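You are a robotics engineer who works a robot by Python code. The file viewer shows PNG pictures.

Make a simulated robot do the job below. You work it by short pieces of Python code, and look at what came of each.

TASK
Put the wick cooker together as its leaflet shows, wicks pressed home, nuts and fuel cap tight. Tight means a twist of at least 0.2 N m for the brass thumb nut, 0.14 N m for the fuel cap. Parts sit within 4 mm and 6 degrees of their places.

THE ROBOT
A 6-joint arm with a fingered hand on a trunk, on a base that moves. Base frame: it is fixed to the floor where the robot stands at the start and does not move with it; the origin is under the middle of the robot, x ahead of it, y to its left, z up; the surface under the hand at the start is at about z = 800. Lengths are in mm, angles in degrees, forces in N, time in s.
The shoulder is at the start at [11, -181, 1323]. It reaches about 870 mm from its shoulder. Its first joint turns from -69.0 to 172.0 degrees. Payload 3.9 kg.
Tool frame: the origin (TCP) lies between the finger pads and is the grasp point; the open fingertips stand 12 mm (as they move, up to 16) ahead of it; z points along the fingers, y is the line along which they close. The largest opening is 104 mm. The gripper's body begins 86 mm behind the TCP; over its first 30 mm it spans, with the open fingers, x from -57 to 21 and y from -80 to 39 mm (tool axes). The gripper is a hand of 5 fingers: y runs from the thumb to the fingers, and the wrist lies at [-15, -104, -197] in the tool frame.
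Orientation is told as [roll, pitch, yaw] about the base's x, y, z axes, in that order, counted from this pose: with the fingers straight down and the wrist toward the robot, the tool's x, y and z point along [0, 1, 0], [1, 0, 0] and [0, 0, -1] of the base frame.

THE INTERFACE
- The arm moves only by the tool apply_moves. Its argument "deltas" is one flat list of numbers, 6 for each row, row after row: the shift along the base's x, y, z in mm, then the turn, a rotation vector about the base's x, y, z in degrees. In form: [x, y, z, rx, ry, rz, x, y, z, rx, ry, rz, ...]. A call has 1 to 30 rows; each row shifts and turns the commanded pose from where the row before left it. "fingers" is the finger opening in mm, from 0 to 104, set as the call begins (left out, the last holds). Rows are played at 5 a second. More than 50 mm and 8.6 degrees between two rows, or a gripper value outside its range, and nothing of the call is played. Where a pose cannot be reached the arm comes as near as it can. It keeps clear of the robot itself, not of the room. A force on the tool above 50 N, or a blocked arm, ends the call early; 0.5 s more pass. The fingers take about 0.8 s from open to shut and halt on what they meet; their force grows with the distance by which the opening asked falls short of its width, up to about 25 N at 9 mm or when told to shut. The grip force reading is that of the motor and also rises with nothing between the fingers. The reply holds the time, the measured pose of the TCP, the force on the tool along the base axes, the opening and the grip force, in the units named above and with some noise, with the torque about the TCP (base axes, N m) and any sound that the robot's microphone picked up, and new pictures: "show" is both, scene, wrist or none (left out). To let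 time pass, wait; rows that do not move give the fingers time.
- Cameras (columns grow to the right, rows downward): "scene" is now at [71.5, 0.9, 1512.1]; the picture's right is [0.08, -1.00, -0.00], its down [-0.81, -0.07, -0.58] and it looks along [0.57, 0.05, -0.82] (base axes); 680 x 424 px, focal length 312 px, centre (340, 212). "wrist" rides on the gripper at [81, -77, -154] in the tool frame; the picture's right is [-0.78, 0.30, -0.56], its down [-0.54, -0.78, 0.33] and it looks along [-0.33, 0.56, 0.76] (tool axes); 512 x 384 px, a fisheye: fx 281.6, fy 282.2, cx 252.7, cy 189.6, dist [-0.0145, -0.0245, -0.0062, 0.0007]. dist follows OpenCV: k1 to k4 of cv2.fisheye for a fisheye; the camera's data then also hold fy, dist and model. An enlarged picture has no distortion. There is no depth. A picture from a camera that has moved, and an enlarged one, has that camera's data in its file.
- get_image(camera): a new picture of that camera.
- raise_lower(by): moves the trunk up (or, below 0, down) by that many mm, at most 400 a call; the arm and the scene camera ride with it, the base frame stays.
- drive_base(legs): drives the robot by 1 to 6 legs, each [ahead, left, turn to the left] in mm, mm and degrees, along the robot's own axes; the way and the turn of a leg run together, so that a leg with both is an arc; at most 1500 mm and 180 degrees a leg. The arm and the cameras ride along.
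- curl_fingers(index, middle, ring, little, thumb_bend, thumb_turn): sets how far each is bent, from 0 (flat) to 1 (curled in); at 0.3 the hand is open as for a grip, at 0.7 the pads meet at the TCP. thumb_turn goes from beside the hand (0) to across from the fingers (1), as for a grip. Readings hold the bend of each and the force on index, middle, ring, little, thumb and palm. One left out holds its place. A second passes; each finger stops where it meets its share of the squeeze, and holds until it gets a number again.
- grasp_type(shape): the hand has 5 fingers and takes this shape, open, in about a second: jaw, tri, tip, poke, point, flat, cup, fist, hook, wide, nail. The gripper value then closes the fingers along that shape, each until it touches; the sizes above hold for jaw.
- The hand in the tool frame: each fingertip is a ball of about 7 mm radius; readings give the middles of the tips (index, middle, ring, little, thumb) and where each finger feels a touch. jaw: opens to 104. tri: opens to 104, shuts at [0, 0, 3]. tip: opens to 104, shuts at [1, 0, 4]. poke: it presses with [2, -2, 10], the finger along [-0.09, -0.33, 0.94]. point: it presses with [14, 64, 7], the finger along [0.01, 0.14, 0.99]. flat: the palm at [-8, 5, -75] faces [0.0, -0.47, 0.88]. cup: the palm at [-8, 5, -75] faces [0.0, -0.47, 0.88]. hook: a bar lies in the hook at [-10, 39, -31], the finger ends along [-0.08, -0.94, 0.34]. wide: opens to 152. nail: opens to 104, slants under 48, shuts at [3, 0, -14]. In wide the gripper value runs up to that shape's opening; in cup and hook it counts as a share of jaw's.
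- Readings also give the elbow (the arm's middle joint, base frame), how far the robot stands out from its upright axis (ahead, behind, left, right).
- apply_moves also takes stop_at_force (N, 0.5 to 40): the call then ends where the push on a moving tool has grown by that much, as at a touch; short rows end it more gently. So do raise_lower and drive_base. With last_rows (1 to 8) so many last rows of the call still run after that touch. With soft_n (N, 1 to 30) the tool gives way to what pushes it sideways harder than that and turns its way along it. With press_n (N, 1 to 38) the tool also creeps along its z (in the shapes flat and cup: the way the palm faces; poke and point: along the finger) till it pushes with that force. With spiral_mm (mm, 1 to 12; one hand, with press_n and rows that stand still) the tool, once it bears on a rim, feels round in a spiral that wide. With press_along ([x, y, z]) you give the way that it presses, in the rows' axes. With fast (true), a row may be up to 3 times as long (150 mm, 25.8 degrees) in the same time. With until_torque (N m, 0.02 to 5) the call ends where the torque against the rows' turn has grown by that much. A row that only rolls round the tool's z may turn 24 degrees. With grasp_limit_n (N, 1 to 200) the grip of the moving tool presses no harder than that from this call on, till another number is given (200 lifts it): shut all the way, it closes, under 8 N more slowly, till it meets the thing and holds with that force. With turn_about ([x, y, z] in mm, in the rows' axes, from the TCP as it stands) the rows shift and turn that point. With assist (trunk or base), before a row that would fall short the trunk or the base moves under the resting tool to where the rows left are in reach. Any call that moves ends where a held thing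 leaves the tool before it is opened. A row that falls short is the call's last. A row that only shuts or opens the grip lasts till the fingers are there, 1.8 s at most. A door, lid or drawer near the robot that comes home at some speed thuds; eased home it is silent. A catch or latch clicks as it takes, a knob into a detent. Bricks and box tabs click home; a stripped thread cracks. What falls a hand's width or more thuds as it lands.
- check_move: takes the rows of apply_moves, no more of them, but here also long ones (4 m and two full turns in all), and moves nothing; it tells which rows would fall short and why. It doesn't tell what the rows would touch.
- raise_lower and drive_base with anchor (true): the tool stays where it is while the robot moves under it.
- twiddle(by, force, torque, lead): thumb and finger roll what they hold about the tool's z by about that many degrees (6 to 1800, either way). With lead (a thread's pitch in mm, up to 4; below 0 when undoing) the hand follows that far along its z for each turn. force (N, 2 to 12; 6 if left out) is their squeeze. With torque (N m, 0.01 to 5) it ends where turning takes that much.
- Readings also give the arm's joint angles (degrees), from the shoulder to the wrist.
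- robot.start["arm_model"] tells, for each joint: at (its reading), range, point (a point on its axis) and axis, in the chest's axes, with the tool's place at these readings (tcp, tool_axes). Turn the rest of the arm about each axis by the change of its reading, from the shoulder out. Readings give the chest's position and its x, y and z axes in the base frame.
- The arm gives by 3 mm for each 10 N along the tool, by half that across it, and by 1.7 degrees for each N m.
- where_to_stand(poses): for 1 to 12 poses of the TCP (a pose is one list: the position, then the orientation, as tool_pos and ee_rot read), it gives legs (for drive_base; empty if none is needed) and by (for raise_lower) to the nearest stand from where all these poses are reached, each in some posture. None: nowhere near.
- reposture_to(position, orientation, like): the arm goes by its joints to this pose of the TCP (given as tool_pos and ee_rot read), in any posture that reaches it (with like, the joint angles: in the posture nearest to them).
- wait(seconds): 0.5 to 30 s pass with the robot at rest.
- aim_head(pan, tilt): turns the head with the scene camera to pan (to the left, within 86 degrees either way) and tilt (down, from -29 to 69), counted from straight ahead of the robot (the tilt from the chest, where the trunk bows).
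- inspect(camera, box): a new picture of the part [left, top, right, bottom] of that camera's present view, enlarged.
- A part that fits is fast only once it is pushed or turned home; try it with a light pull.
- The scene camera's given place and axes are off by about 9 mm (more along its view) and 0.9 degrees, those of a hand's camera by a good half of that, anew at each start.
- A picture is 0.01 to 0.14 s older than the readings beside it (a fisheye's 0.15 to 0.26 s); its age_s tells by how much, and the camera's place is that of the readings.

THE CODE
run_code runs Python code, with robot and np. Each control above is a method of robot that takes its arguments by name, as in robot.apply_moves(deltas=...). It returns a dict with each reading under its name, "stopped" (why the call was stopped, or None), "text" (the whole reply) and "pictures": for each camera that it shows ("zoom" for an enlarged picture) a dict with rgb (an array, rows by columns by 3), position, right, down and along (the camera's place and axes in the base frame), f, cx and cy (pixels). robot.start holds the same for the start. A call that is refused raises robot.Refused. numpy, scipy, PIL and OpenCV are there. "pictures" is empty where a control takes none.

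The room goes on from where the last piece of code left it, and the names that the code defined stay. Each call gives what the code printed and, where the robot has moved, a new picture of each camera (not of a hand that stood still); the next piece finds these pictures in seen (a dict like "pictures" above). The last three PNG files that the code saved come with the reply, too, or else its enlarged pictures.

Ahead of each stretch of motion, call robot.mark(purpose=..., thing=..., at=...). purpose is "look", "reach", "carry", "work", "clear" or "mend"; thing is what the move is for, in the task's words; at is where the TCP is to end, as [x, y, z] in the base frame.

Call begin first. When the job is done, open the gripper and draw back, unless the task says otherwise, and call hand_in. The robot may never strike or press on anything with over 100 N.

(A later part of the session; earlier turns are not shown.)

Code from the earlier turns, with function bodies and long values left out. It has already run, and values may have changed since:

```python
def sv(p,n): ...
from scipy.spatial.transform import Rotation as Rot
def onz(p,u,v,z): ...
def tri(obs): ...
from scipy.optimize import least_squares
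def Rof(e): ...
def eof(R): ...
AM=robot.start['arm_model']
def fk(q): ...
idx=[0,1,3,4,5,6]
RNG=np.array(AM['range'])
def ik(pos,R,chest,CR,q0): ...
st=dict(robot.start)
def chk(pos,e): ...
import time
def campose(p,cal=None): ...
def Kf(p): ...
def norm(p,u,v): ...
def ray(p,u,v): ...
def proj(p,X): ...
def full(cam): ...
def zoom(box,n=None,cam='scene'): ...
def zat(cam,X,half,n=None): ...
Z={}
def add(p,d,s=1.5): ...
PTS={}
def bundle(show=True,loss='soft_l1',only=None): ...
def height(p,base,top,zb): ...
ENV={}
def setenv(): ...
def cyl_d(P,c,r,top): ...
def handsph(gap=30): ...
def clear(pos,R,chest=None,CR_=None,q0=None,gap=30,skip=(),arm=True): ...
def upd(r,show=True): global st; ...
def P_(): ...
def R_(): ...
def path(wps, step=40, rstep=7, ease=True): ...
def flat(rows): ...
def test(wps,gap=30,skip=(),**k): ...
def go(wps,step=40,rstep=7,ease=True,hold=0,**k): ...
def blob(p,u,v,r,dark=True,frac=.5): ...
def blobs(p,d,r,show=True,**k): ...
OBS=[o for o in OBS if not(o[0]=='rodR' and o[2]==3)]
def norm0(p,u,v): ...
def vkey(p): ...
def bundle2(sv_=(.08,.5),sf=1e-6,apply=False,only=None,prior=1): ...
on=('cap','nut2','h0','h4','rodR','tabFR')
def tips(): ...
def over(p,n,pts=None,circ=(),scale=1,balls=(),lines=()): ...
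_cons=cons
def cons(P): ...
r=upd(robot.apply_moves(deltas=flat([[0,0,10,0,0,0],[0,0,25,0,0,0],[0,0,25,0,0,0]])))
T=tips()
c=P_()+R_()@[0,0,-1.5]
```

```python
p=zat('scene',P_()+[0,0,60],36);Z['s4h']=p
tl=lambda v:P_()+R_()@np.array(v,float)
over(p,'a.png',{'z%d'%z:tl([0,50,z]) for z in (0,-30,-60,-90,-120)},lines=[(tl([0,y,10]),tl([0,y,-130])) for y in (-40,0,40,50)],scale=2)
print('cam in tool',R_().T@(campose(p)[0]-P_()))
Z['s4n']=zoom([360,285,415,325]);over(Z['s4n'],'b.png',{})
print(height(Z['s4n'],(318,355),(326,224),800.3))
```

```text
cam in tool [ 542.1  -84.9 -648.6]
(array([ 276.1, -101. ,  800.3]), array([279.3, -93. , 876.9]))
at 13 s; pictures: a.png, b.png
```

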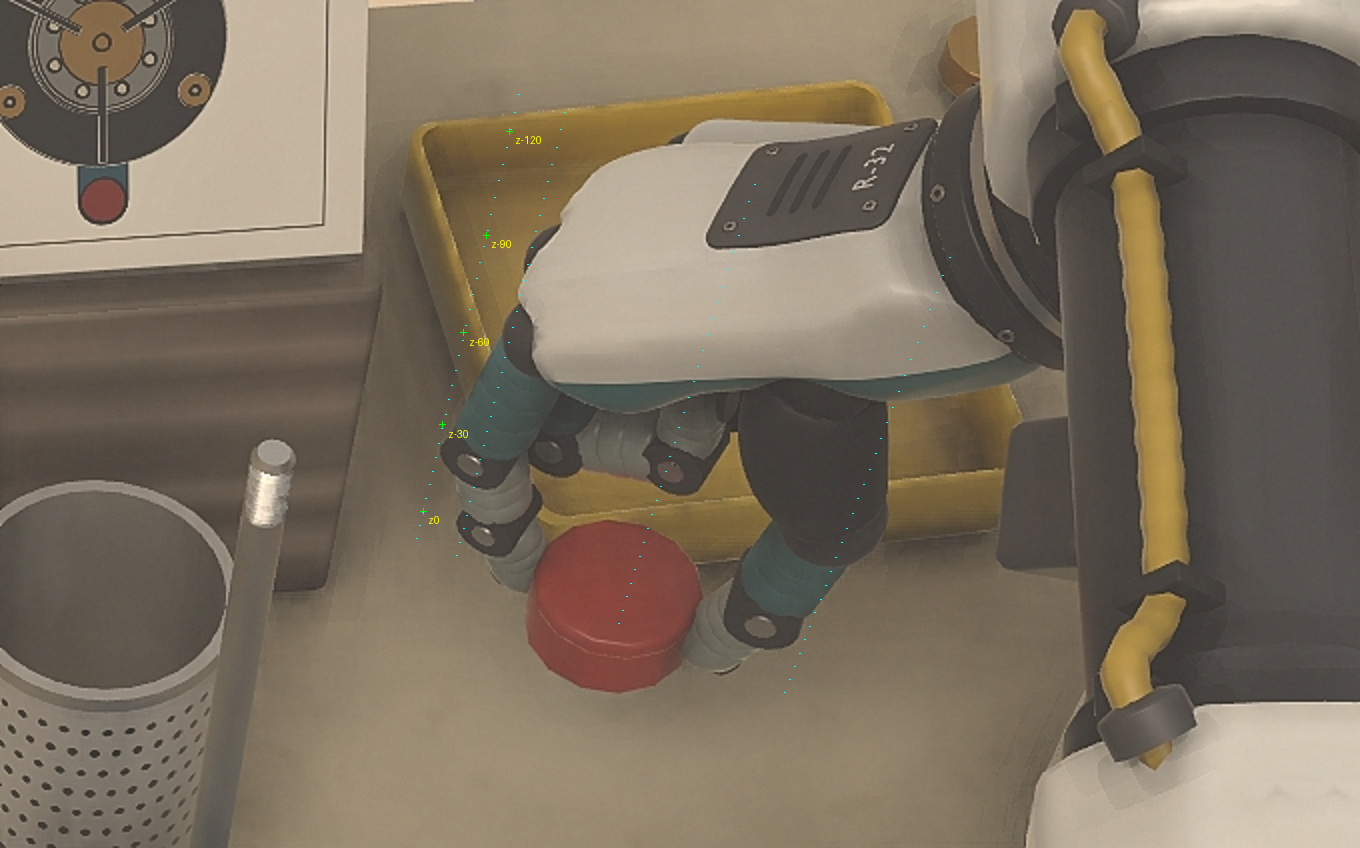

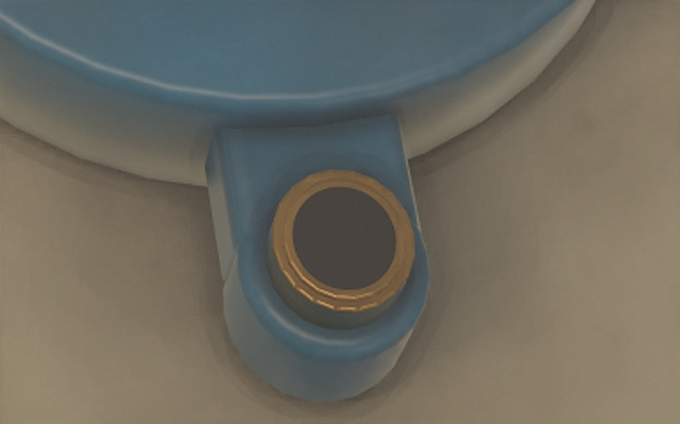

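```python
def handsph(g=30):
    S=[]
    def chain(pts,n=3):
        for a,b in zip(pts[:-1],pts[1:]):
            for t in np.linspace(0,1,n,endpoint=False): S.append(np.array(a)*(1-t)+np.array(b)*t)
        S.append(np.array(pts[-1],float))
    chain([(0,g/2+7.7,3.5,7.5),(2,g*.42+20,-9,8),(4,32+g*.22,-29,9),(10,28,-70,11)])
    chain([(-10,28,-75,11),(-10,26,-40,9),(-9,2,-40,8)]);chain([(-29,26,-77,11),(-27,22,-44,9),(-26,-1,-46,8)]);chain([(-47,20,-78,11),(-42,14,-52,9),(-38,-4,-54,8)])
    chain([(0,-g/2-7.7,3,9),(0,-g*.42-18,-8,10),(0,-34-g*.15,-40,15),(0,-35,-80,17)])
    for x in(6,-10,-26,-41): chain([(x,15,-88,17),(x,-10,-100,17),(x,-35,-112,17)],2)
    S+=[[-15,-58,-135,36],[-15,-78,-163,45],[-15,-104,-197,52],[81,-77,-154,28],[70,-88,-175,25],[40,-95,-185,22]]
    return np.array(S,float)
C=np.mean([PTS['h%d'%i] for i in range(8)],0);print('C',C)
for k in ('wb0','wb1','wb2','wb3','wf0','wf3','tube0','tube1','tube2','pl0','pl1'): print(k,PTS[k],end='; ')
print()
ENV['burner']=(C[:2],77,908);ENV['tank']=(C[:2],106,857);ENV['inner']=(PTS['inner'][:2],28,885)
for i in range(3): ENV['tube%d'%i]=(PTS['tube%d'%i][:2],8,PTS['tube%d'%i][2])
yaws=np.arange(-40,121,10);print('yaw   ',' '.join('%4d'%y for y in yaws))
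for k in ('wb0','wb1','wb2','wb3','wf0','wf1','wf2','wf3'):
    print(k,'  ',' '.join('%4d'%clear(PTS[k]-[0,0,5],Rof([0,0,y]),arm=False,gap=16)[0][0][0] for y in yaws))
for i in range(8):
    print('h%d'%i,'   ',' '.join('%4d'%clear(PTS['h%d'%i]+[0,0,14],Rof([0,0,y]),arm=False,gap=16,skip=('burner','tank'))[0][0][0] for y in yaws))
NECK=np.array([279,-97,868.])
print('neck  ',' '.join('%4d'%clear(NECK,Rof([0,0,y]),arm=False,gap=44,skip=('tank',))[0][0][0] for y in yaws))
```

```text
C [408.9 -78.4 900. ]
wb0 [279.9 240.6 854.1]; wb1 [287.5 195.8 853.7]; wb2 [295.  150.2 853.7]; wb3 [302.9 105.2 852.9]; wf0 [234.4 232.9 855.4]; wf3 [257.5  97.9 853.2]; tube0 [330.4 249.8 958.2]; tube1 [340.8 191.3 956.8]; tube2 [350.8 131.9 957.2]; pl0 [423.4 242.9 815.4]; pl1 [444.2  96.1 814.6]; 
yaw     -40  -30  -20  -10    0   10   20   30   40   50   60   70   80   90  100  110  120
wb0      11    7    4    2   -1   -1    3    3    0   -5   -7  -14  -17  -14  -14  -15  -16
wb1       7    5    2    1    3    5    5   -1   -4   -9  -16  -14  -12  -11  -14  -17  -16
wb2       9    6    6    9   10    7    2   -1   -8  -11   -8   -7   -8  -10  -13  -13  -13
wb3      20   18   13   10    7    4    2    3    6    6    2   -2   -5  -12  -23  -24  -13
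wf0      54   51   49   46   45   45   47   47   43   38   32   28   28   30   32   30   26
wf1      53   51   48   47   46   48   49   45   41   34   30   29   31   33   32   29   23
wf2      54   52   49   49   50   52   48   45   38   33   32   33   36   34   32   27   23
wf3      60   56   53   51   48   47   47   49   48   44   40   34   30   28   12   -2   -9
h0        7    5    3    2    6    6    4   -1   -3   -9  -14  -11  -11  -11  -12  -17  -17
h1       20   18   13   10    7    4    2    4    7    6    2   -2   -5  -11  -13  -10  -10
h2        6    3   -1   -6   -3   -7  -11  -12   -9   -3    5   14   21   19   15   15   18
h3      -15  -16  -15  -17  -19  -14  -16  -17  -11  -11  -10  -11  -10   -5    1    7   12
h4        5   -2   -7   -5   -3   -3   -4   -9  -14  -14   -7  -12  -13  -12   -7    0    6
h5       10   15   21   25   28   28   26   21   16   16    8    2   -1    1    6   12   14
h6      -10  -11   -7   -2    4   10   14   17   19   19   18   15   13    8    4    2   -1
h7      -12  -11   -7    0    8   17   23   20   15   14   16   18   17   14    8    5    5
neck     18   13    8    5    3    4    6   10   13   11    9    7    7    7    9   10   -1
at 13 s; pictures: none, as the robot has not moved
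```

```python
def rz(obs,c):
    # point lies on a circle round c: from two views' picks solve r,z
    def f(x): return [np.linalg.norm(onz(p,u,v,x[1])[:2]-c[:2])-x[0] for p,u,v in obs]
    s=least_squares(f,[60,900]);return s.x,s.fun
def localC(p,names):
    ob={o[0]:o for o in OBS if o[1]['f']==p['f'] and np.allclose(o[1]['position'],p['position']) and o[0] in names}
    return C+np.mean([onz(p,o[2],o[3],900)-PTS[n] for n,o in ob.items()],0)
hn=['h%d'%i for i in range(8)]
p=Z['w1a'];c=localC(p,hn);print(c)
print('boss top',rz([(p,247,268),(p,375,270),(p,311,224),(p,312,311)],c))
print('inner ring top',rz([(p,136,265),(p,457,285),(p,305,171),(p,310,385)],c))
print('outer rim top',rz([(p,73,262),(p,488,290),(p,300,141),(p,300,418)],c))
print('hole dia',72/Z['w2b']['f']*((PTS['h2']-campose(Z['w2b'])[0])@campose(Z['w2b'])[1][:,2]))
p=Z['w2b'];c2=localC(p,hn)
over(p,'a.png',{},circ=[(c2+[0,0,7],25),(c2,25),(c2+[0,0,4],55),(c2+[0,0,8],73),(c2+[0,0,-4],73),([*c2[:2],856],105),(PTS['h2']+c2-C,5)],scale=2)
p=Z['w1a'];over(p,'b.png',{},circ=[(c+[0,0,7],25),(c,25),(c+[0,0,4],55),(c+[0,0,8],73),(c+[0,0,-4],73),([*c[:2],856],105),(PTS['h4']+c-C,5)],scale=2)
```

```text
[408.7 -76.8 900. ]
boss top (array([ 23.2, 910.6]), array([-0.3, -0. ,  0.1,  0.1]))
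inner ring top (array([ 57.9, 904. ]), array([-0.6,  0.7,  0.1, -0.2]))
outer rim top (array([ 73.7, 906.3]), array([-0.3, -0.4,  0.3,  0.4]))
hole dia 17.588721777961382
at 13 s; pictures: a.png, b.png
```

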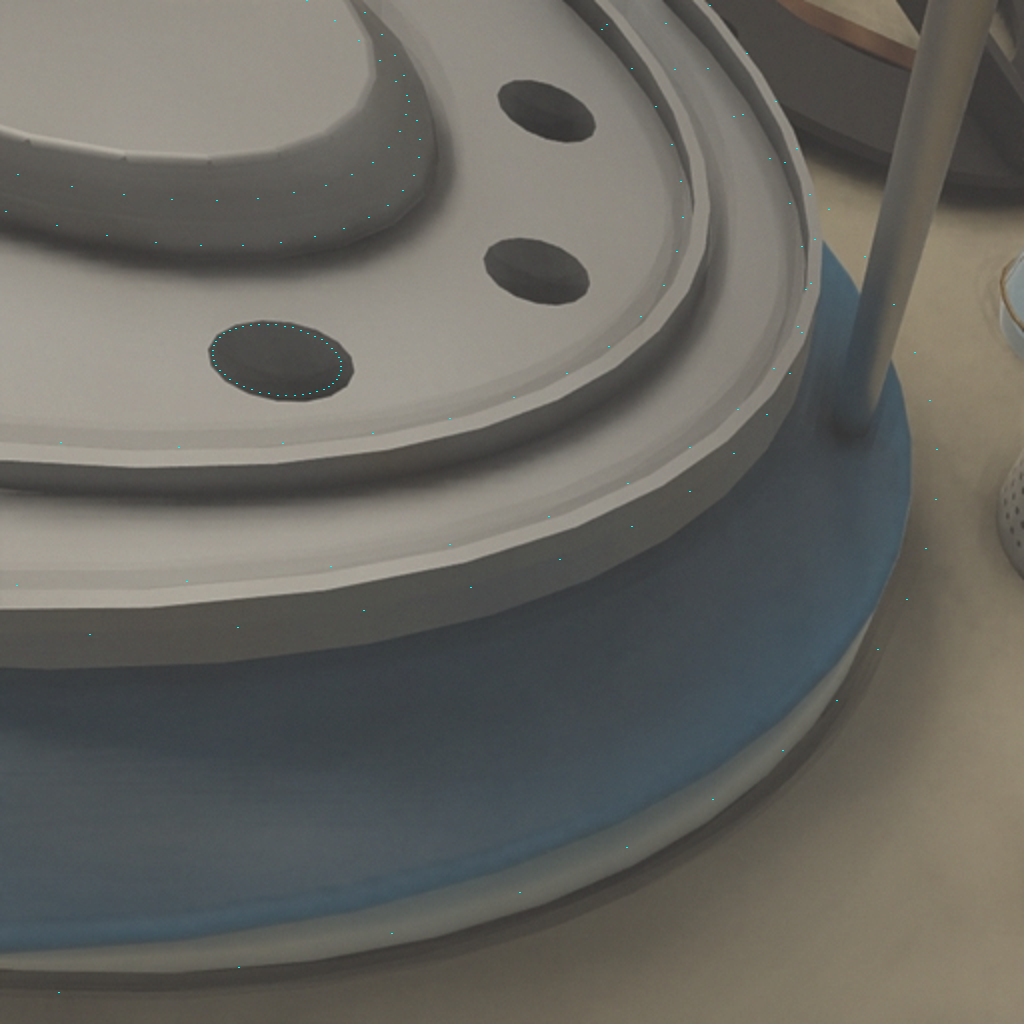

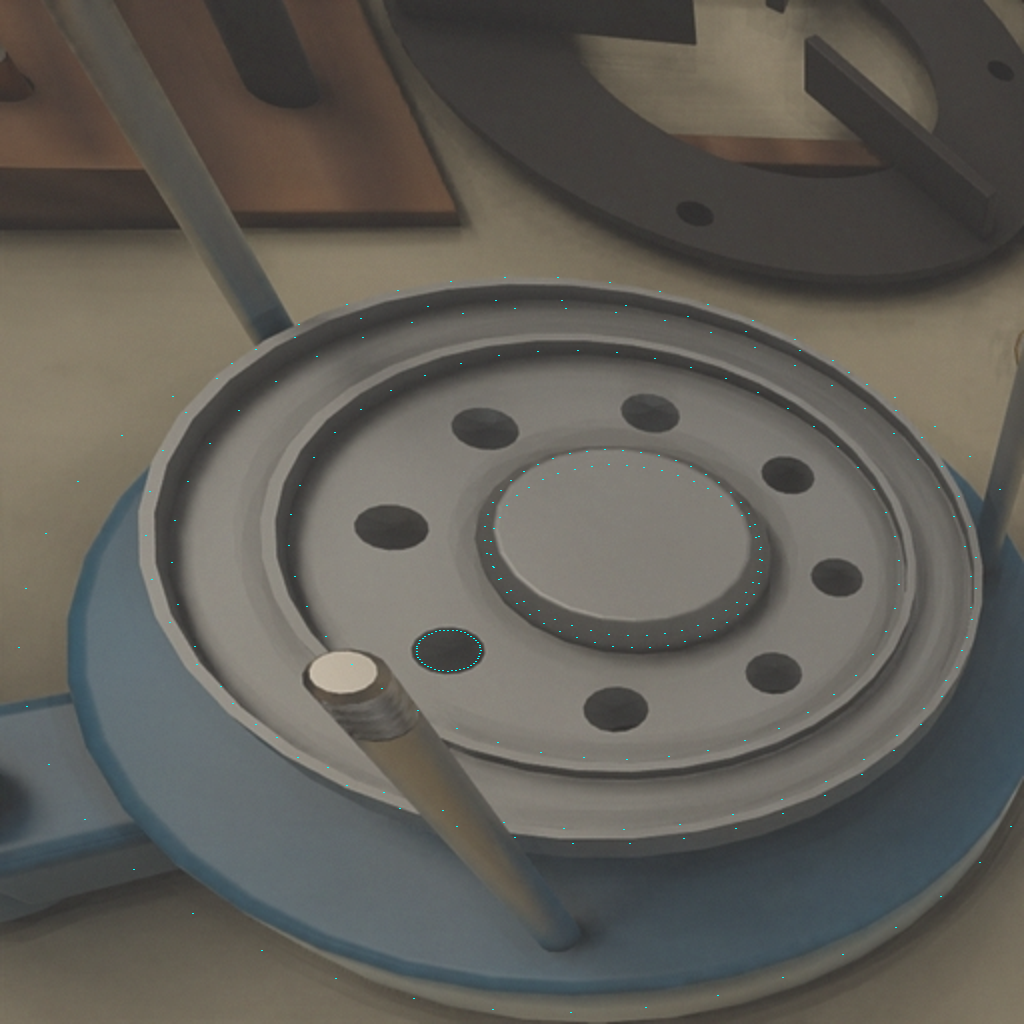

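```python
AX=np.array(AM['axis'],float);AX[idx]/=np.linalg.norm(AX[idx],axis=1)[:,None];PT=np.array(AM['point'],float)
TA=np.array(AM['tool_axes']).T;U,_,V=np.linalg.svd(TA);TA=U@V
def fkv(Q):
    n=len(Q);R=np.tile(np.eye(3),(n,1,1));t=np.zeros((n,3));pts=np.zeros((n,7,3));axs=np.zeros((n,7,3))
    for i in range(7):
        pts[:,i]=R@PT[i]+t;axs[:,i]=R@AX[i]
        if i==2: continue
        Ri=Rot.from_rotvec(np.radians(Q[:,i]-AM['at'][i])[:,None]*AX[i]).as_matrix()
        t=np.einsum('nij,nj->ni',R,PT[i]-Ri@PT[i])+t;R=R@Ri
    return R@np.array(AM['tcp'])+t,R@TA,pts,axs
def ikv(Pl,Rl,q0=(25,10,0,85,25,-75,-30),it=25):
    Q=np.tile(np.array(q0,float),(len(Pl),1))
    for k in range(it):
        p,R,pts,axs=fkv(Q)
        e=np.c_[Pl-p,200*Rot.from_matrix(Rl@R.transpose(0,2,1)).as_rotvec()]
        J=np.concatenate([np.cross(axs[:,idx],p[:,None]-pts[:,idx]),200*axs[:,idx]],2).transpose(0,2,1)
        dq=np.linalg.solve(J.transpose(0,2,1)@J+200*np.eye(6),np.einsum('nji,nj->ni',J,e)[...,None])[...,0]
        dq=np.degrees(dq);dq/=np.maximum(1,np.abs(dq).max(1)/20)[:,None]
        Q[:,idx]=np.clip(Q[:,idx]+dq,RNG[idx,0],RNG[idx,1])
    return Q,np.linalg.norm(e,axis=1),pts,axs
def armsph(pts,axs):
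    end=pts[:,4]+206*axs[:,4];S=[];r=[]
    for t in np.linspace(0,1,5): S.append(pts[:,1]*(1-t)+pts[:,3]*t);r.append(60)
    for t in np.linspace(0,1,4): S.append(pts[:,3]*(1-t)+pts[:,4]*t);r.append(58-8*t)
    for t in np.linspace(.15,1,7): S.append(pts[:,4]*(1-t)+end*t);r.append(45)
    S.append((end+pts[:,5])/2);r.append(48)
    return np.stack(S,1),np.array(r)
def envd(P,r,skip=()):
    # P (n,m,3)
    best=np.full(P.shape[0],1e3)
    for n,(c,rr,top) in ENV.items():
        if n in skip: continue
        d=(cyl_d(P.reshape(-1,3),c,rr,top).reshape(P.shape[:2])-r).min(1);best=np.minimum(best,d)
    return best
def Rg(psi,beta=0,gamma=0): return Rof([0,0,psi])@Rot.from_euler('yx',[beta,gamma],degrees=True).as_matrix()
def handc(Pos,Rs,gap=16,skip=()):
    H=handsph(gap);return envd(np.einsum('nij,mj->nmi',Rs,H[:,:3])+Pos[:,None],H[:,3],skip)
def standT(s):
    x,y,h,dz=s;Rb=Rot.from_euler('z',h,degrees=True).as_matrix()
    return np.array([x,y,0])+Rb@np.array([-28,-4,1322+dz]),Rb
def armc(Pos,Rs,s,skip=()):
    ch,Rb=standT(s);Q,e,pts,axs=ikv((Pos-ch)@Rb,Rb.T@Rs)
    S,r=armsph(pts,axs);d=envd(S@Rb.T+ch,r,skip)
    el=pts[:,3];body=np.interp(el[:,0],[60,110,175,200,260,300],[-230,-200,-150,-126,-93,-85])-el[:,1]
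    ok=(e<1)&(body>0)&(Q[:,1]<55)&(Q[:,3]>30)&(Q[:,3]<128)&(np.abs(Q[:,5])<108)&(np.abs(Q[:,5])>25)
    return ok,d,Q,body
def clear(pos,R,chest=None,CR_=None,q0=None,gap=30,skip=(),arm=True):
    H=handsph(gap);P=H[:,:3]@R.T+pos;r=H[:,3];lab=['hand%d'%i for i in range(len(H)-6)]+['wrist']*3+['cam']*3;q=None;e=0
    if arm:
        ch=np.array(st['chest position']);Rb=np.array(st['chest axes']).T
        Q,e,pts,axs=ikv(((pos-ch)@Rb)[None],(Rb.T@R)[None],st['joint angles'] if q0 is None else q0);q=Q[0];e=e[0]
        S,rr=armsph(pts,axs);P=np.r_[P,S[0]@Rb.T+ch];r=np.r_[r,rr];lab+=['arm']*len(rr)
    out=[]
    for n,(c,rr,top) in ENV.items():
        if n in skip: continue
        d=cyl_d(P,c,rr,top)-r;i=d.argmin();out.append((round(d[i]),n,lab[i]))
    return sorted(out)[:3],q,e
ENV['burner']=(C[:2],75,907);ENV['tank']=(C[:2],100,857)
print('now at the cap it was',clear(np.array([591,-158,812.]),Rof([0,0,65])))
G=[(p,b,g) for p in range(-20,131,10) for b in (-20,-10,0,10,20) for g in (0,)]
GR=np.array([Rg(*g) for g in G]);print('beta+20 tool z',Rg(0,20)[:,2].round(2),'gamma+10',Rg(0,0,10)[:,2].round(2))
for k in ['wb0','wb1','wb2','wb3']+hn:
    pos=PTS[k]+([0,0,-3] if k[0]=='w' else [0,0,18]);d=handc(np.tile(pos,(len(G),1)),GR,16,('burner','tank')).reshape(-1,5).T
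    print(k)
    for b,row in zip((-20,-10,0,10,20),d): print('  b%4d'%b,' '.join('%4d'%x for x in row))
print('       ',' '.join('%4d'%x for x in range(-20,131,10)))
```

```text
now at the cap it was ([(11, 'rodR', 'arm'), (42, 'outer', 'wrist'), (50, 'inner', 'hand6')], array([ 45.6,   2.9,   0. ,  37.7,  38.1, -70.9, -75.7]), np.float64(5.430849046476333e-13))
beta+20 tool z [ 0.   0.3 -0.9] gamma+10 [-0.2  0.  -1. ]
wb0
  b -20   -5   -3   -1    3    6    8    6    5    6    8    9   12   15   17   17   14
  b -10   -2   -1   -2    1    6    3    2    0   -4   -6   -3    1    2    2    1   -1
  b   0    3    1   -1    0    2    2    0   -5   -6  -13  -17  -13  -14  -15  -16  -18
  b  10   11    5    1   -1    0   -3   -3   -3  -11  -16  -17  -17  -19  -17  -18  -22
  b  20   15   10    4    0   -1  -11  -16  -17  -19  -21  -18  -19  -19  -17  -19  -21
wb1
  b -20    0    2    6    7   10    8    8    9   11   12   15   18   19   20   18   13
  b -10    0    1    5    6    4    4    0   -3   -3    0    4    5    3    2    0   -2
  b   0    2    0    2    5    4    0   -4   -8  -15  -14  -12  -11  -13  -17  -16  -11
  b  10    5    1    1    3    1   -1   -6  -13  -14  -20  -20  -17  -17  -20  -17  -17
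  b  20    8    3    0    0    1   -5   -8  -10  -16  -21  -20  -20  -17  -22  -19  -23
wb2
  b -20   -1    0    0    4    6    7   11   16   18   17   16   16   17   19   15    4
  b -10    7    9    7    7    7    3    1    2    6    9    9    5    4    3    0   -2
  b   0    6    8    9    6    2    0   -7  -11   -8   -7   -7   -9  -13  -11  -11   -7
  b  10    6    6    9    5    1   -5   -9  -18  -21  -22  -23  -19  -16  -17  -19  -20
  b  20    7    5    6    5    0   -4  -12  -18  -20  -22  -23  -18  -16  -21  -18  -20
wb3
  b -20   -7   -4   -1    0    2    7   10   12   10    9    9   11   13   11   -8  -26
  b -10    1    0    1    1    1    4    9    6    5    2   -1   -2    0  -13  -23  -22
  b   0   13    9    6    4    2    2    6    6    2   -2   -5  -12  -21  -22  -12  -12
  b  10   25   19   13    8    4    2    3    4    0  -12  -28  -33  -23  -18  -21  -21
  b  20   27   23   18   12    6    3    1    0  -20  -42  -43  -22  -20  -18  -21  -20
h0
  b -20    1    6    2    3    9    9    9   11   12   15   13   13   17    2    0   11
  b -10    1    3    8    7    5    4    0   -2    0    4    5    6    4    2    0   -3
  b   0    2    2    5    6    4    0   -3   -9  -13  -11  -11  -11  -11  -16  -12  -11
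  b  10    5    2    3    6    1    0   -6  -13  -13  -13  -15  -13  -13  -19  -14  -15
  b  20    8    4    1   -1   -2   -2   -8   -9  -12  -14  -15  -13  -13  -19  -12  -17
h1
  b -20   -7   -3   -1    0   -1    5   10   12    6    2    3    7   13   16   19   21
  b -10    1    0    1    1    2    5    9    6    5    2   -1   -2    1    5    6    5
  b   0   13    9    6    4    2    3    6    6    2   -2   -4  -11  -13  -10  -10  -12
  b  10   10   10    2   -1    0    2    4    4    0    0   -9  -11  -13  -13  -13  -14
  b  20   -5  -13  -17  -11    0    3    2    3    1   -5   -8  -13  -15  -13  -13  -14
h2
  b -20   16   14   -2   -5    9   13    3   -4  -10  -11  -10   -7   -5    1    6    9
  b -10   19    9    1    6    5   -1   -5   -7   -5   -1    5    7   12   19   23   25
  b   0    0   -4   -2   -3   -7   -8   -5    0    7   16   20   18   14   14   17   18
  b  10  -19  -10  -12  -13  -10   -3    5   15   22   27   20   14    5    2    3    2
  b  20  -18  -17  -17  -11   -1   10   15   20   27   25   18   10    1   -8   -9  -10
h3
  b -20   13    4    7   13   10    6    1   -1   -3   -7  -11  -15  -19  -14  -17  -15
  b -10    1    0   -1   -5   -6   -7   -6   -7   -6  -10  -12  -13  -15  -11   -6   -2
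  b   0  -15  -16  -18  -13  -12  -12   -9   -9  -10   -9   -8   -4    1    7   11   15
  b  10  -16  -17  -17  -11  -16  -14  -13  -11   -8   -3    2    9   15   21   25   27
  b  20  -16  -17  -15  -13  -17  -16  -13  -10   -4    2    8   14   18   17   16   11
h4
  b -20   11   18   24   28   29   29   26   22   16   11    8    4   -2   -8  -11  -10
  b -10    6    9   13   14   13   10    7    3    0    0   -2   -6   -8   -7   -5   -5
  b   0   -7   -4   -3   -2   -4   -8  -11  -11   -4   -7   -8   -7   -3    2    6   10
  b  10  -11  -19  -18  -16  -15  -14  -18  -12  -12  -10   -6    1    6   11   17   23
  b  20  -13  -18  -18  -16  -14  -12  -20  -11   -7   -2    1    5   10   16   23   17
h5
  b -20  -16   -9   -4   -1    0    0    0    0    0    4    7    8    8    0   -3   -3
  b -10    2    8   12   14   15   14   12   11    8    8    9    6    3    3    7   13
  b   0   21   25   28   28   25   20   16   15   10    4    2    3    7   11   14   12
  b  10   13   11   12   11    7    1    0   -3   -7   -6    0    8   10   10   12   10
  b  20    6    0    0   -3   -8  -15  -17  -21  -17   -5    7   17   12   10   10    2
h6
  b -20  -13  -17  -16  -13  -18  -16  -13  -13  -11  -14  -10  -11   -8   -5   -4    0
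  b -10  -12  -15  -14   -7   -4    0    1    2    2    0   -1   -3   -4   -3   -3   -2
  b   0   -6   -1    4    9   13   16   18   18   17   15   12    8    4    1    0   -3
  b  10    6   13   19   24   26   22   15   11   10   14   22   20   15    9    3   -1
  b  20   12   16   21   14    8   -1   -4   -2    4   16   15   11    4   -3  -10   -8
h7
  b -20    0   -6  -11  -11   -8   -7   -3    3    7   10   11    9   10   10    4   -6
  b -10   -6   -7   -4    0    5    9   15   20   24   26   25   23   22   15    3    2
  b   0   -3    2   10   18   22   20   15   13   16   17   17   13    8    5    7    0
  b  10    8   18   24   29   22   17    8    2    1    2    0   -3  -10   -5  -10  -12
  b  20   17   23   22   12    2    0    2   -5  -11  -11  -14  -17  -13  -21  -21  -13
         -20  -10    0   10   20   30   40   50   60   70   80   90  100  110  120  130
at 13 s; pictures: none, as the robot has not moved
```

```python
BET=(-20,-10,0,10,20);YAW=list(range(-10,131,10))
G=[(p,b,0) for p in YAW for b in BET];GR=np.array([Rg(*g) for g in G])
wn=['wb0','wb1','wb2','wb3','wf0','wf1','wf2','wf3']
TG={k:PTS[k]+[0,0,-3] for k in wn};TG.update({k:PTS[k]+[0,0,18] for k in hn});TG['neck']=NECK
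HC={k:handc(np.tile(v,(len(G),1)),GR,16 if k!='neck' else 44,('burner','tank') if k[0]=='h' else ('tank',)) for k,v in TG.items()}
HC['neck']=np.where([g[1]==0 for g in G],HC['neck']+6,-99)
cand=[(k,i) for k in TG for i in range(len(G)) if HC[k][i]>=8]
print(len(cand))
CP=np.array([TG[k] for k,i in cand]);CRs=np.array([GR[i] for k,i in cand]);CH=np.array([HC[k][i] for k,i in cand]);CK=np.array([k for k,i in cand])
def evals(s,verbose=False):
    ok,d,Q,b=armc(CP,CRs,s);ok2,d2,Q2,b2=armc(CP+[0,0,70],CRs,s)
    sc=np.where(ok&ok2,np.minimum(CH,d-5),-99)
    best={k:sc[CK==k].max() for k in TG}
    if verbose:
        for k in TG:
            out=[]
            for be in BET:
                m=[j for j in np.where(CK==k)[0] if G[cand[j][1]][1]==be and sc[j]>0]
                if m:
                    j=max(m,key=lambda j:sc[j]);out.append('b%d: yaw %d (%d..%d) c%d'%(be,G[cand[j][1]][0],min(G[cand[j][1]][0] for j in m),max(G[cand[j][1]][0] for j in m),sc[j]))
            print(k,' | '.join(out))
    return best
t0=time.time();res=[]
for h in (15,30,45,60):
    Rb=Rot.from_euler('z',h,degrees=True).as_matrix()[:2,:2]
    mid=np.array([338,65.])
    for rx in (450,500,550):
        for ry in (-200,-260,-320):
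            for dz in (0,-100):
                xy=mid-Rb@[rx,ry];s=(xy[0],xy[1],h,dz);b=evals(s);v=sorted(b.values())
                res.append((v[0],v[1],np.mean(np.clip(v,0,20)),s,[k for k in b if b[k]<8]))
res.sort(key=lambda r:-r[2]);print(time.time()-t0)
for r in res[:14]: print(np.round(r[:3],1),np.round(r[3]),r[4])
```

```text
509
34.67672634124756
[15.7 17.5 19.4] [-277.  -98.   45.    0.] []
[13.4 17.5 19.3] [-235. -140.   45.    0.] []
[12.3 17.5 19.2] [-214. -251.   60.    0.] []
[11.3 17.5 19.1] [-192. -182.   45.    0.] []
[13.4 13.9 18.8] [-238.  -37.   30.    0.] []
[13.4 13.9 18.8] [-268.   15.   30.    0.] []
[12.9 13.4 18.8] [-242.  -62.   45.    0.] []
[13.4 14.  18.7] [-162. -281.   60.    0.] []
[13.4 13.9 18.7] [-268.   15.   30. -100.] []
[13.4 15.7 18.6] [-192. -182.   45. -100.] []
[12.9 13.9 18.6] [-255.   92.   30.    0.] []
[13.4 13.9 18.6] [-225.   40.   30.    0.] []
[12.9 13.9 18.3] [-298.   67.   30. -100.] []
[12.3 13.  18.2] [-261.  174.   15.    0.] []
at 13 s; pictures: none, as the robot has not moved
```

```python
for s in [(-260,20,30,0),(-275,0,35,0)]:
    print(s);evals(s,True)
robot.mark(purpose='look',thing='floor behind the robot',at=[float(x) for x in P_()])
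r=upd(robot.aim_head(pan=86,tilt=58));p=r['pictures']['scene'];p['cam']='scene'
a=np.linspace(0,2*np.pi,12)
over(p,'a.png',{'B':[-270,10,0]},circ=[([-270,10,0],290),([-270,10,0],390)])
```

```text
(-260, 20, 30, 0)
wb0 b-20: yaw 120 (110..130) c17
wb1 b-20: yaw 110 (100..130) c20
wb2 b-20: yaw 110 (90..120) c19 | b-10: yaw 80 (70..80) c9
wb3 b-20: yaw 100 (80..110) c13
wf0 b-20: yaw 130 (130..130) c56 | b-10: yaw 110 (110..130) c48 | b0: yaw 100 (90..130) c31 | b10: yaw 100 (80..110) c15 | b20: yaw 60 (60..70) c19
wf1 b-20: yaw 120 (120..130) c63 | b-10: yaw 100 (100..130) c50 | b0: yaw 90 (90..120) c32 | b10: yaw 90 (70..110) c17 | b20: yaw 50 (50..60) c25
wf2 b-20: yaw 110 (110..130) c63 | b-10: yaw 100 (90..120) c47 | b0: yaw 80 (70..110) c35 | b10: yaw 60 (60..100) c20 | b20: yaw 40 (40..60) c29
wf3 b-20: yaw 100 (100..130) c59 | b-10: yaw 100 (80..120) c44 | b0: yaw 60 (60..100) c39 | b10: yaw 50 (50..80) c41 | b20: yaw 40 (30..60) c46
h0 b-20: yaw 100 (20..100) c17 | b-10: yaw 0 (0..0) c8
h1 b-20: yaw 110 (40..110) c16 | b-10: yaw 40 (40..40) c9 | b0: yaw -10 (-10..-10) c9 | b10: yaw -10 (-10..-10) c10
h2 b-20: yaw 30 (-10..30) c13 | b-10: yaw 100 (-10..100) c12 | b0: yaw 80 (70..80) c20 | b10: yaw 60 (50..60) c22 | b20: yaw 50 (30..50) c20
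h3 b-20: yaw 10 (10..20) c13
h4 b-20: yaw 30 (-10..80) c29 | b-10: yaw 10 (-10..30) c14
h5 b-20: yaw 100 (90..100) c8 | b-10: yaw 20 (-10..80) c15 | b0: yaw 10 (-10..60) c28 | b10: yaw 0 (-10..90) c12
h6 b0: yaw 40 (10..90) c18 | b10: yaw 20 (-10..90) c26 | b20: yaw 0 (-10..70) c21
h7 b-20: yaw 80 (70..110) c11 | b-10: yaw 70 (30..110) c26 | b0: yaw 20 (0..90) c22 | b10: yaw 10 (-10..40) c29 | b20: yaw -10 (-10..10) c23
neck b0: yaw 40 (-10..110) c21
(-275, 0, 35, 0)
wb0 b-20: yaw 120 (90..130) c17
wb1 b-20: yaw 110 (90..130) c20
wb2 b-20: yaw 110 (80..120) c19 | b-10: yaw 80 (70..80) c9
wb3 b-20: yaw 100 (70..110) c13 | b-10: yaw 40 (40..40) c9 | b10: yaw 10 (10..10) c8 | b20: yaw 10 (10..10) c12
wf0 b-20: yaw 120 (110..130) c63 | b-10: yaw 100 (100..130) c48 | b0: yaw 100 (80..130) c31 | b10: yaw 60 (60..110) c26 | b20: yaw 50 (50..70) c20
wf1 b-20: yaw 110 (110..130) c65 | b-10: yaw 100 (90..130) c50 | b0: yaw 90 (70..130) c32 | b10: yaw 60 (60..110) c21 | b20: yaw 40 (40..60) c29
wf2 b-20: yaw 110 (100..130) c63 | b-10: yaw 100 (80..130) c47 | b0: yaw 80 (60..120) c35 | b10: yaw 50 (50..110) c25 | b20: yaw 30 (30..60) c37
wf3 b-20: yaw 100 (90..130) c59 | b-10: yaw 100 (70..120) c44 | b0: yaw 50 (50..100) c44 | b10: yaw 40 (40..80) c47 | b20: yaw 20 (20..60) c47
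h0 b-20: yaw 100 (20..100) c17 | b-10: yaw 0 (0..0) c8
h1 b-20: yaw 110 (40..110) c16 | b-10: yaw 40 (40..40) c9 | b0: yaw -10 (-10..-10) c9 | b10: yaw -10 (-10..-10) c10
h2 b-20: yaw 30 (-10..30) c13 | b-10: yaw 100 (-10..100) c12 | b0: yaw 80 (70..80) c20 | b10: yaw 60 (50..60) c22 | b20: yaw 50 (30..50) c20
h3 b-20: yaw 10 (10..20) c13
h4 b-20: yaw 30 (-10..60) c29 | b-10: yaw 10 (-10..30) c14
h5 b-20: yaw 100 (90..100) c8 | b-10: yaw 20 (-10..80) c15 | b0: yaw 10 (-10..110) c28 | b10: yaw 0 (-10..100) c12
h6 b0: yaw 40 (10..90) c18 | b10: yaw 20 (-10..90) c26 | b20: yaw 0 (-10..70) c21
h7 b-20: yaw 80 (70..110) c11 | b-10: yaw 70 (30..110) c26 | b0: yaw 20 (0..90) c22 | b10: yaw 10 (-10..40) c29 | b20: yaw -10 (-10..10) c23
neck b0: yaw 30 (-10..110) c17
t 15.0 pos [589.7, -159.4, 872.9] rot [0.2, -0.1, 65.0] F [0.4, -0.1, 0.2] M [0.01, -0.04, -0.03] gap 30.5 ff [10.1, 0.0, 0.1, 0.0, 10.1, 0.0]
at 15 s; pictures: scene, wrist, a.png
```

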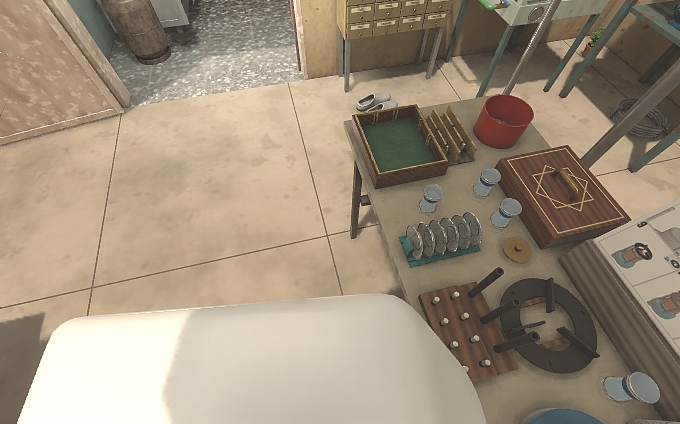

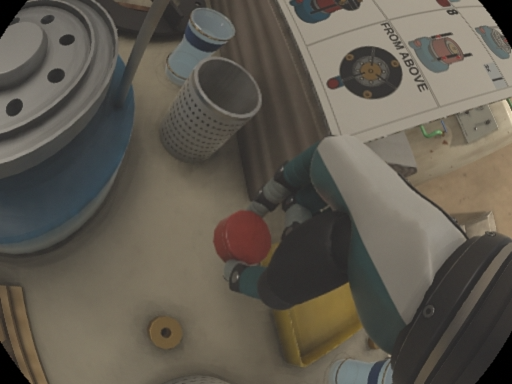

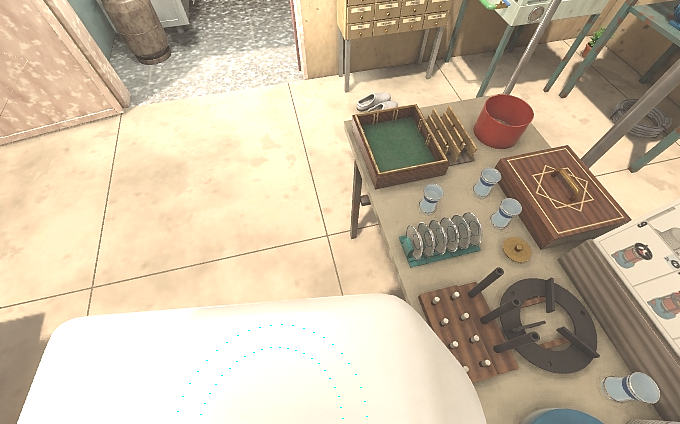

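```python
Z['s5']=r['pictures']['scene'];Z['s5red']=zoom([455,85,555,160]);Z['s5sp']=zoom([480,215,610,380]);Z['s5w']=zoom([410,255,540,395])
robot.mark(purpose='carry',thing='fuel cap',at=[279,-97,875])
w=[([580,-175,980],[0,0,60]),([540,-260,1060],[0,0,40]),([470,-375,1075],[0,0,15])]
ok,c=test(w,gap=30)
if ok and c>15:
    go(w)
    upd(robot.aim_head(pan=-22,tilt=54))
    def leg(x,y,h):
        x0,y0,h0=st['robot x, y, heading'];th=np.radians(h-h0);d=np.array([x-x0,y-y0]);a=-np.radians(h0)-th/2
        v=np.array([[np.cos(a),-np.sin(a)],[np.sin(a),np.cos(a)]])@d/np.sinc(th/2/np.pi);return [round(float(v[0]),1),round(float(v[1]),1),round(float(h-h0),1)]
    L=leg(-270,5,34);print(L)
    r=upd(robot.drive_base(legs=[L]));print(r['text'])
```

```text
11 rows; every row is in reach ; clear [(24, 'rodR', 'arm'), (53, 'leaf0', 'hand17'), (59, 'inner', 'hand4'), (68, 'leaf0', 'hand6')] q [ 14.  54.   0. 116.  57. -81.   8.]
t 18.4 pos [470.2, -374.9, 1073.3] rot [0.0, 0.5, 15.0] F [-0.6, 0.1, -0.5] M [0.0, 0.01, 0.03] gap 29.1 ff [9.8, 0.1, 0.0, 0.0, 9.9, 0.0]   
t 20.7 pos [470.5, -374.7, 1073.8] rot [-0.1, 0.0, 15.0] F [-0.2, -0.3, -0.4] M [0.01, 0.01, 0.0] gap 29.1 ff [10.3, 0.0, 0.0, 0.0, 10.2, 0.0]   
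[-262.0, 86.0, 34.1]
t 22.8 pos [334.0, -45.8, 1072.5] rot [-0.1, 0.1, 48.2] F [0.0, -0.3, 0.3] M [-0.01, -0.01, -0.02] gap 30.3 ff [9.6, 0.0, 0.0, 0.0, 9.7, 0.0]   
clock: 22.8
tool_pos: [334.0, -45.8, 1072.5]
ee_rot: [-0.1, 0.1, 48.2]
wrist_force: [0.0, -0.3, 0.3]
moment: [-0.01, -0.01, -0.02]
finger_gap: 30.3
gripper_force: 9.8
shape: tip
bend: [0.58, 1.0, 1.0, 1.0, 0.58, 1.0]
finger forces: [9.6, 0.0, 0.0, 0.0, 9.7, 0.0]
fingertips: [[-0.7, 22.2, 3.9], [-7.8, -2.2, -58.4], [-25.5, -4.4, -66.1], [-36.9, -6.0, -69.7], [0.2, -22.0, 2.7]]
touch: [[-1.4, 18.4, 3.2], -, -, -, [0.6, -17.8, 2.2]]
joint angles: [15.5, 50.7, 0.0, 116.3, 54.6, -83.9, 7.2]
elbow: [50.9, -301.9, 1128.7]
trunk travel left (down, up): [-425.0, 32.0]
robot x, y, heading: [-269.8, 5.6, 33.1]
stands out: [520.0, 319.0, 284.0, 520.0]
chest position: [-286.5, -11.1, 1322.4]
chest axes: [[0.8352, 0.55, -0.0061], [-0.55, 0.8352, 0.0043], [0.0074, -0.0002, 1.0]]
head pan, tilt: [-22.1, 53.9]
at 23 s; pictures: scene, wrist, 208_zoom.png, 209_zoom.png, 210_zoom.png
```

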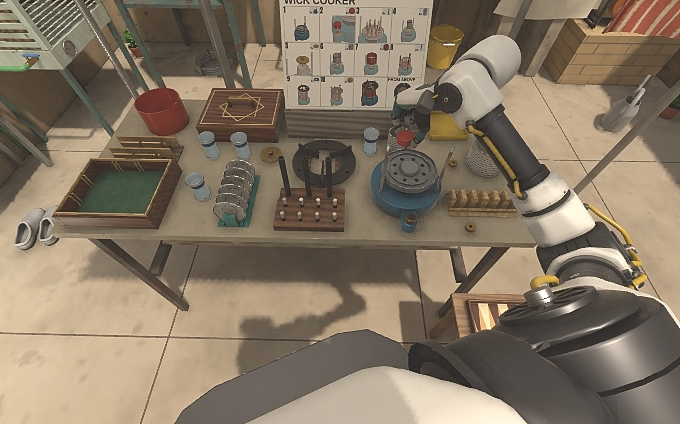

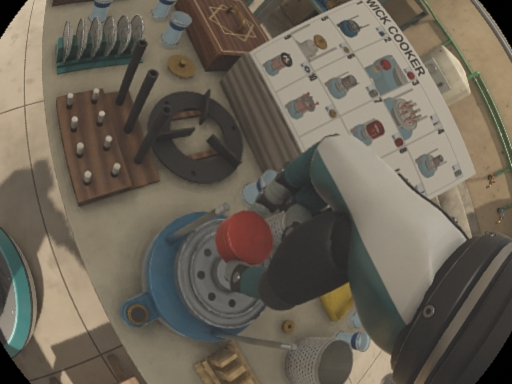

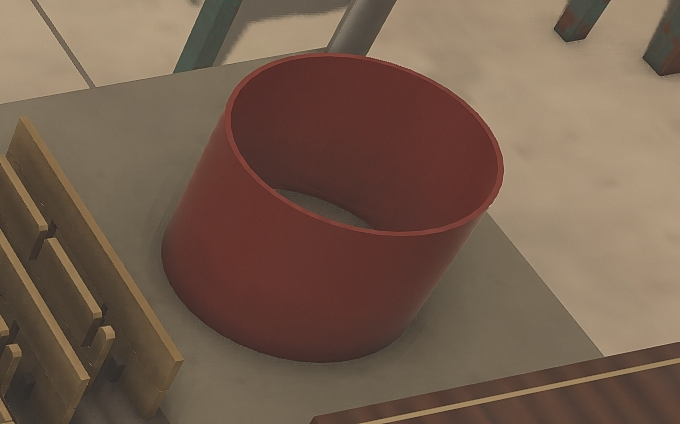

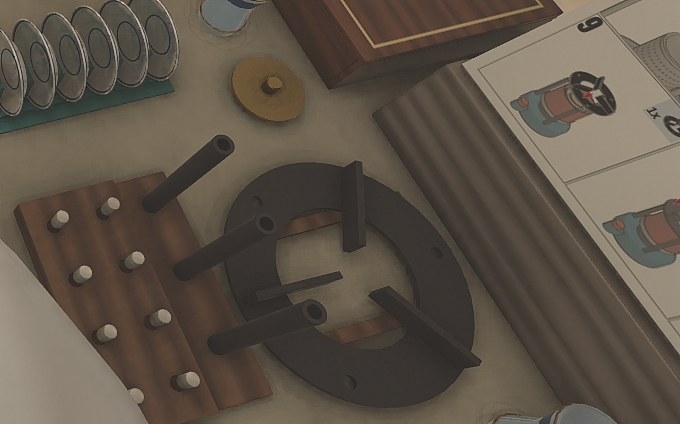

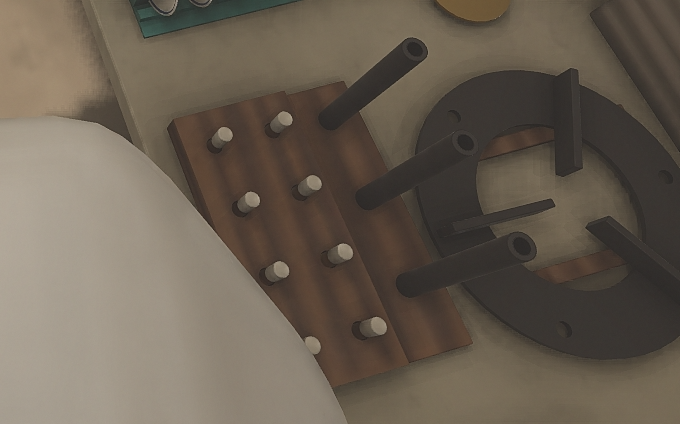

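```python
Z['w6a']=zoom([110,235,245,345],None,'wrist');over(Z['w6a'],'a.png')
Z['w6b']=zoom([55,35,175,205],None,'wrist');over(Z['w6b'],'b.png')
Z['s6a']=zoom([355,130,470,240]);over(Z['s6a'],'c.png')
```

```text
at 23 s; pictures: a.png, b.png, c.png
```

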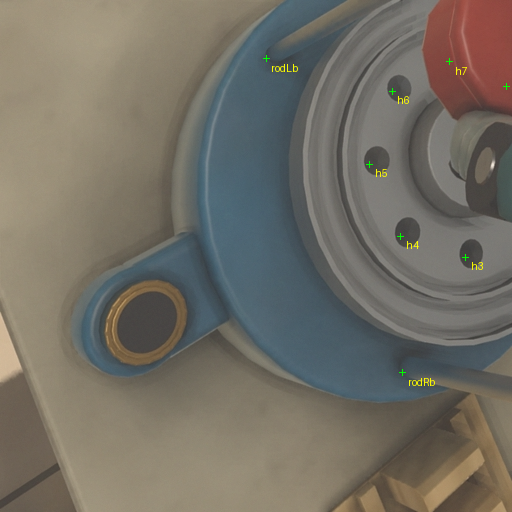

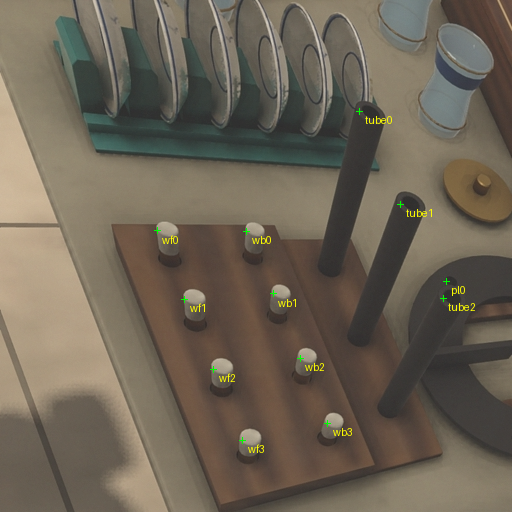

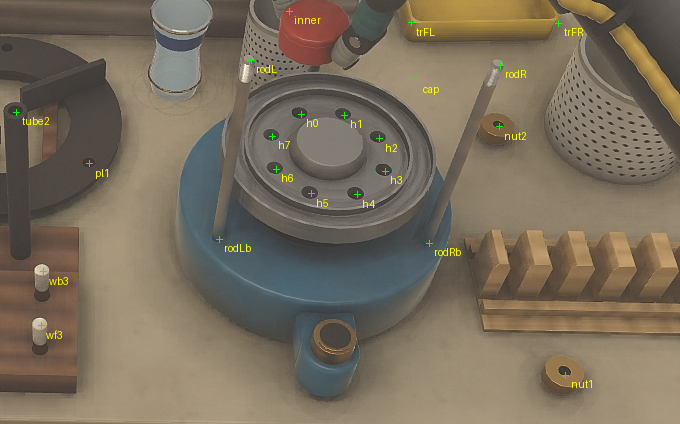

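```python
upd(robot.wait(seconds=1))
Z['w6a']=zoom([110,235,245,345],None,'wrist');over(Z['w6a'],'a.png')
Z['w6b']=zoom([55,35,175,205],None,'wrist');over(Z['w6b'],'b.png')
Z['s6a']=zoom([355,130,470,240]);Z['s6b']=zoom([265,145,365,235]);over(Z['s6b'],'c.png')
```

```text
t 23.8 pos [330.4, -46.5, 1074.6] rot [-0.2, 0.0, 48.2] F [0.1, -0.5, -0.7] M [0.04, -0.01, 0.0] gap 30.3 ff [9.6, 0.0, 0.1, 0.0, 9.7, 0.1]
at 24 s; pictures: scene, wrist, a.png, b.png, c.png
```

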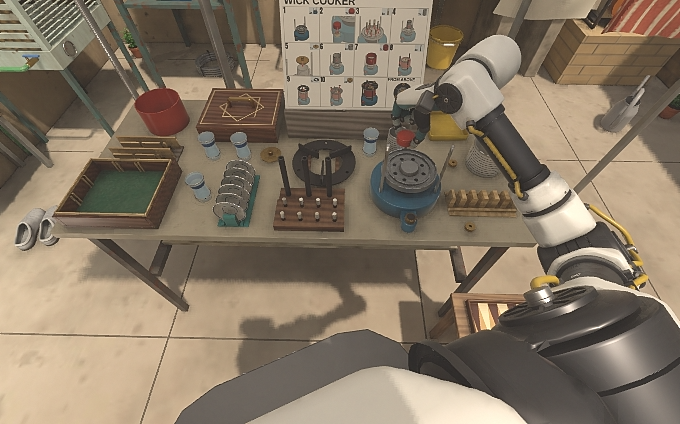

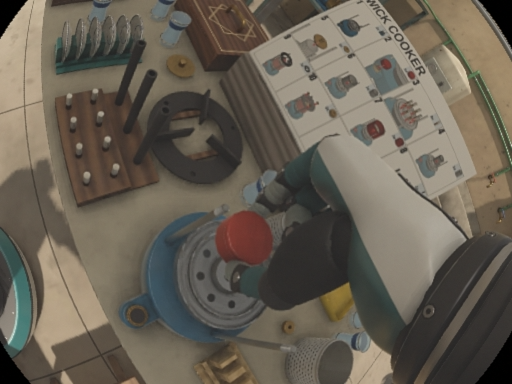

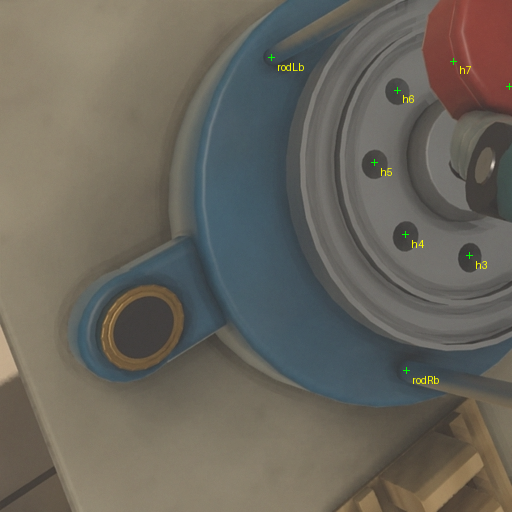

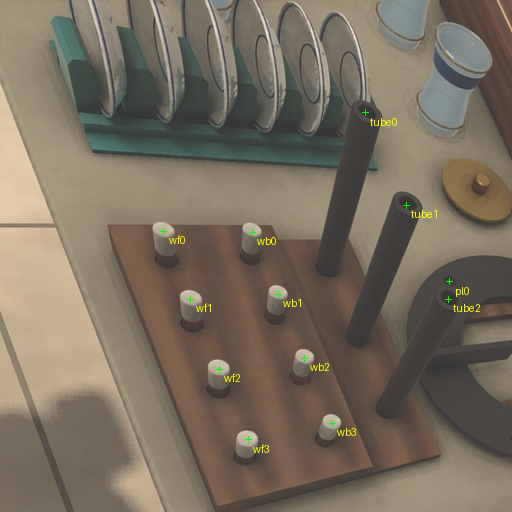

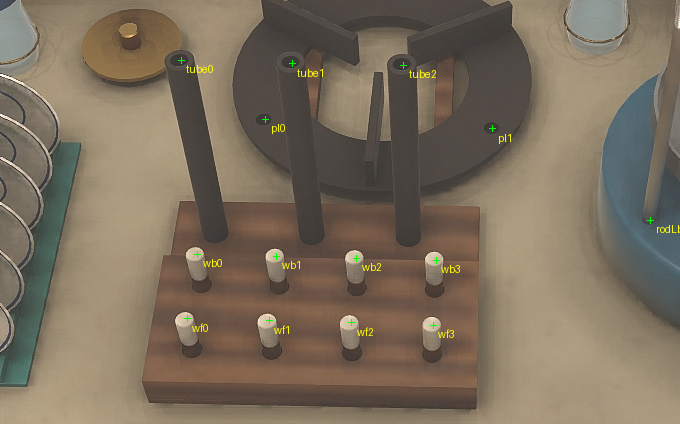

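```python
add(Z['w6a'],blobs(Z['w6a'],dict(h6=(397,91),h5=(374,164),h4=(405,236),h3=(469,257)),12),1)
add(Z['w6a'],blobs(Z['w6a'],dict(neck=(143,326)),28),1)
add(Z['s4n'],blobs(Z['s4n'],dict(neck=(344,238)),48),1.5)
add(Z['s6a'],blobs(Z['s6a'],dict(neck=(335,335)),14),1)
add(Z['s6a'],blobs(Z['s6a'],{n:proj(Z['s6a'],PTS[n]) for n in hn},7),1)
add(Z['w6b'],dict(wf0=(163,231),wf1=(190,298),wf2=(218,367),wf3=(247,438),wb0=(251,230),wb1=(277,292),wb2=(304,356),wb3=(331,421),tube0=(364,111),tube1=(406,203)),2)
add(Z['s6b'],dict(wf0=(184,318),wf1=(267,320),wf2=(349,321),wf3=(431,323),wb0=(194,254),wb1=(274,255),wb2=(354,257),wb3=(433,258),tube0=(179,61),tube1=(290,62),tube2=(401,65),pl0=(264,119),pl1=(492,128)),1.5)
t0=time.time();bundle2((.1,.9),1e-3,apply=True,only=wn+['neck','h0','h4','tube0','tube1','tube2']);setenv();print(time.time()-t0)
C=np.mean([PTS[n] for n in hn],0);print(C)
NECK=PTS['neck']
for y in (20,30,40,50,60,70,90,110): print(y,*clear(NECK+[0,0,2],Rof([0,0,y]),gap=44,skip=('tank',)))
over(Z['w6a'],'a.png',{},circ=[(NECK,11),(NECK,14.5),(NECK-[0,0,12],16)],scale=2)
```

```text
h6 [396.7  91.1] [23.  26.3]; h5 [374.2 164. ] [24.8 28.2]; h4 [405.1 235.8] [24.4 29.2]; h3 [469.2 257.1] [22.4 28.3]; 
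neck [143.1 327.1] [52.6 65.7]; 
neck [344. 238.] [ 97.1 106.1]; 
neck [334.1 334.5] [23.3 30.3]; 
h0 [298.1 112.2] [10.3 14.6]; h1 [341.4 113.1] [10.2 15.1]; h2 [376.1 135.9] [10.3 15.3]; h3 [381.8 168.7] [10.8 15.9]; h4 [353.9 192.3] [11.3 15.5]; h5 [308.3 191.4] [11.3 15.4]; h6 [273.3 166.9] [10.7 15. ]; h7 [269.7 134.1] [10.3 15. ]; 
Traceback (most recent call last):
  File "code38", line 9, in <module>
    t0=time.time();bundle2((.1,.9),1e-3,apply=True,only=wn+['neck','h0','h4','tube0','tube1','tube2']);setenv();print(time.time()-t0)
                   ~~~~~~~^^^^^^^^^^^^^^^^^^^^^^^^^^^^^^^^^^^^^^^^^^^^^^^^^^^^^^^^^^^^^^^^^^^^^^^^^^^^
  File "code23", line 35, in bundle2
    x0=np.r_[CAL['scene']/sc,CAL['wrist']/sc,0,0,np.zeros(6*nv),np.concatenate([PTS[n] for n in names])]
                                                                                ~~~^^^
KeyError: 'neck'
at 24 s; pictures: none, as the robot has not moved
```

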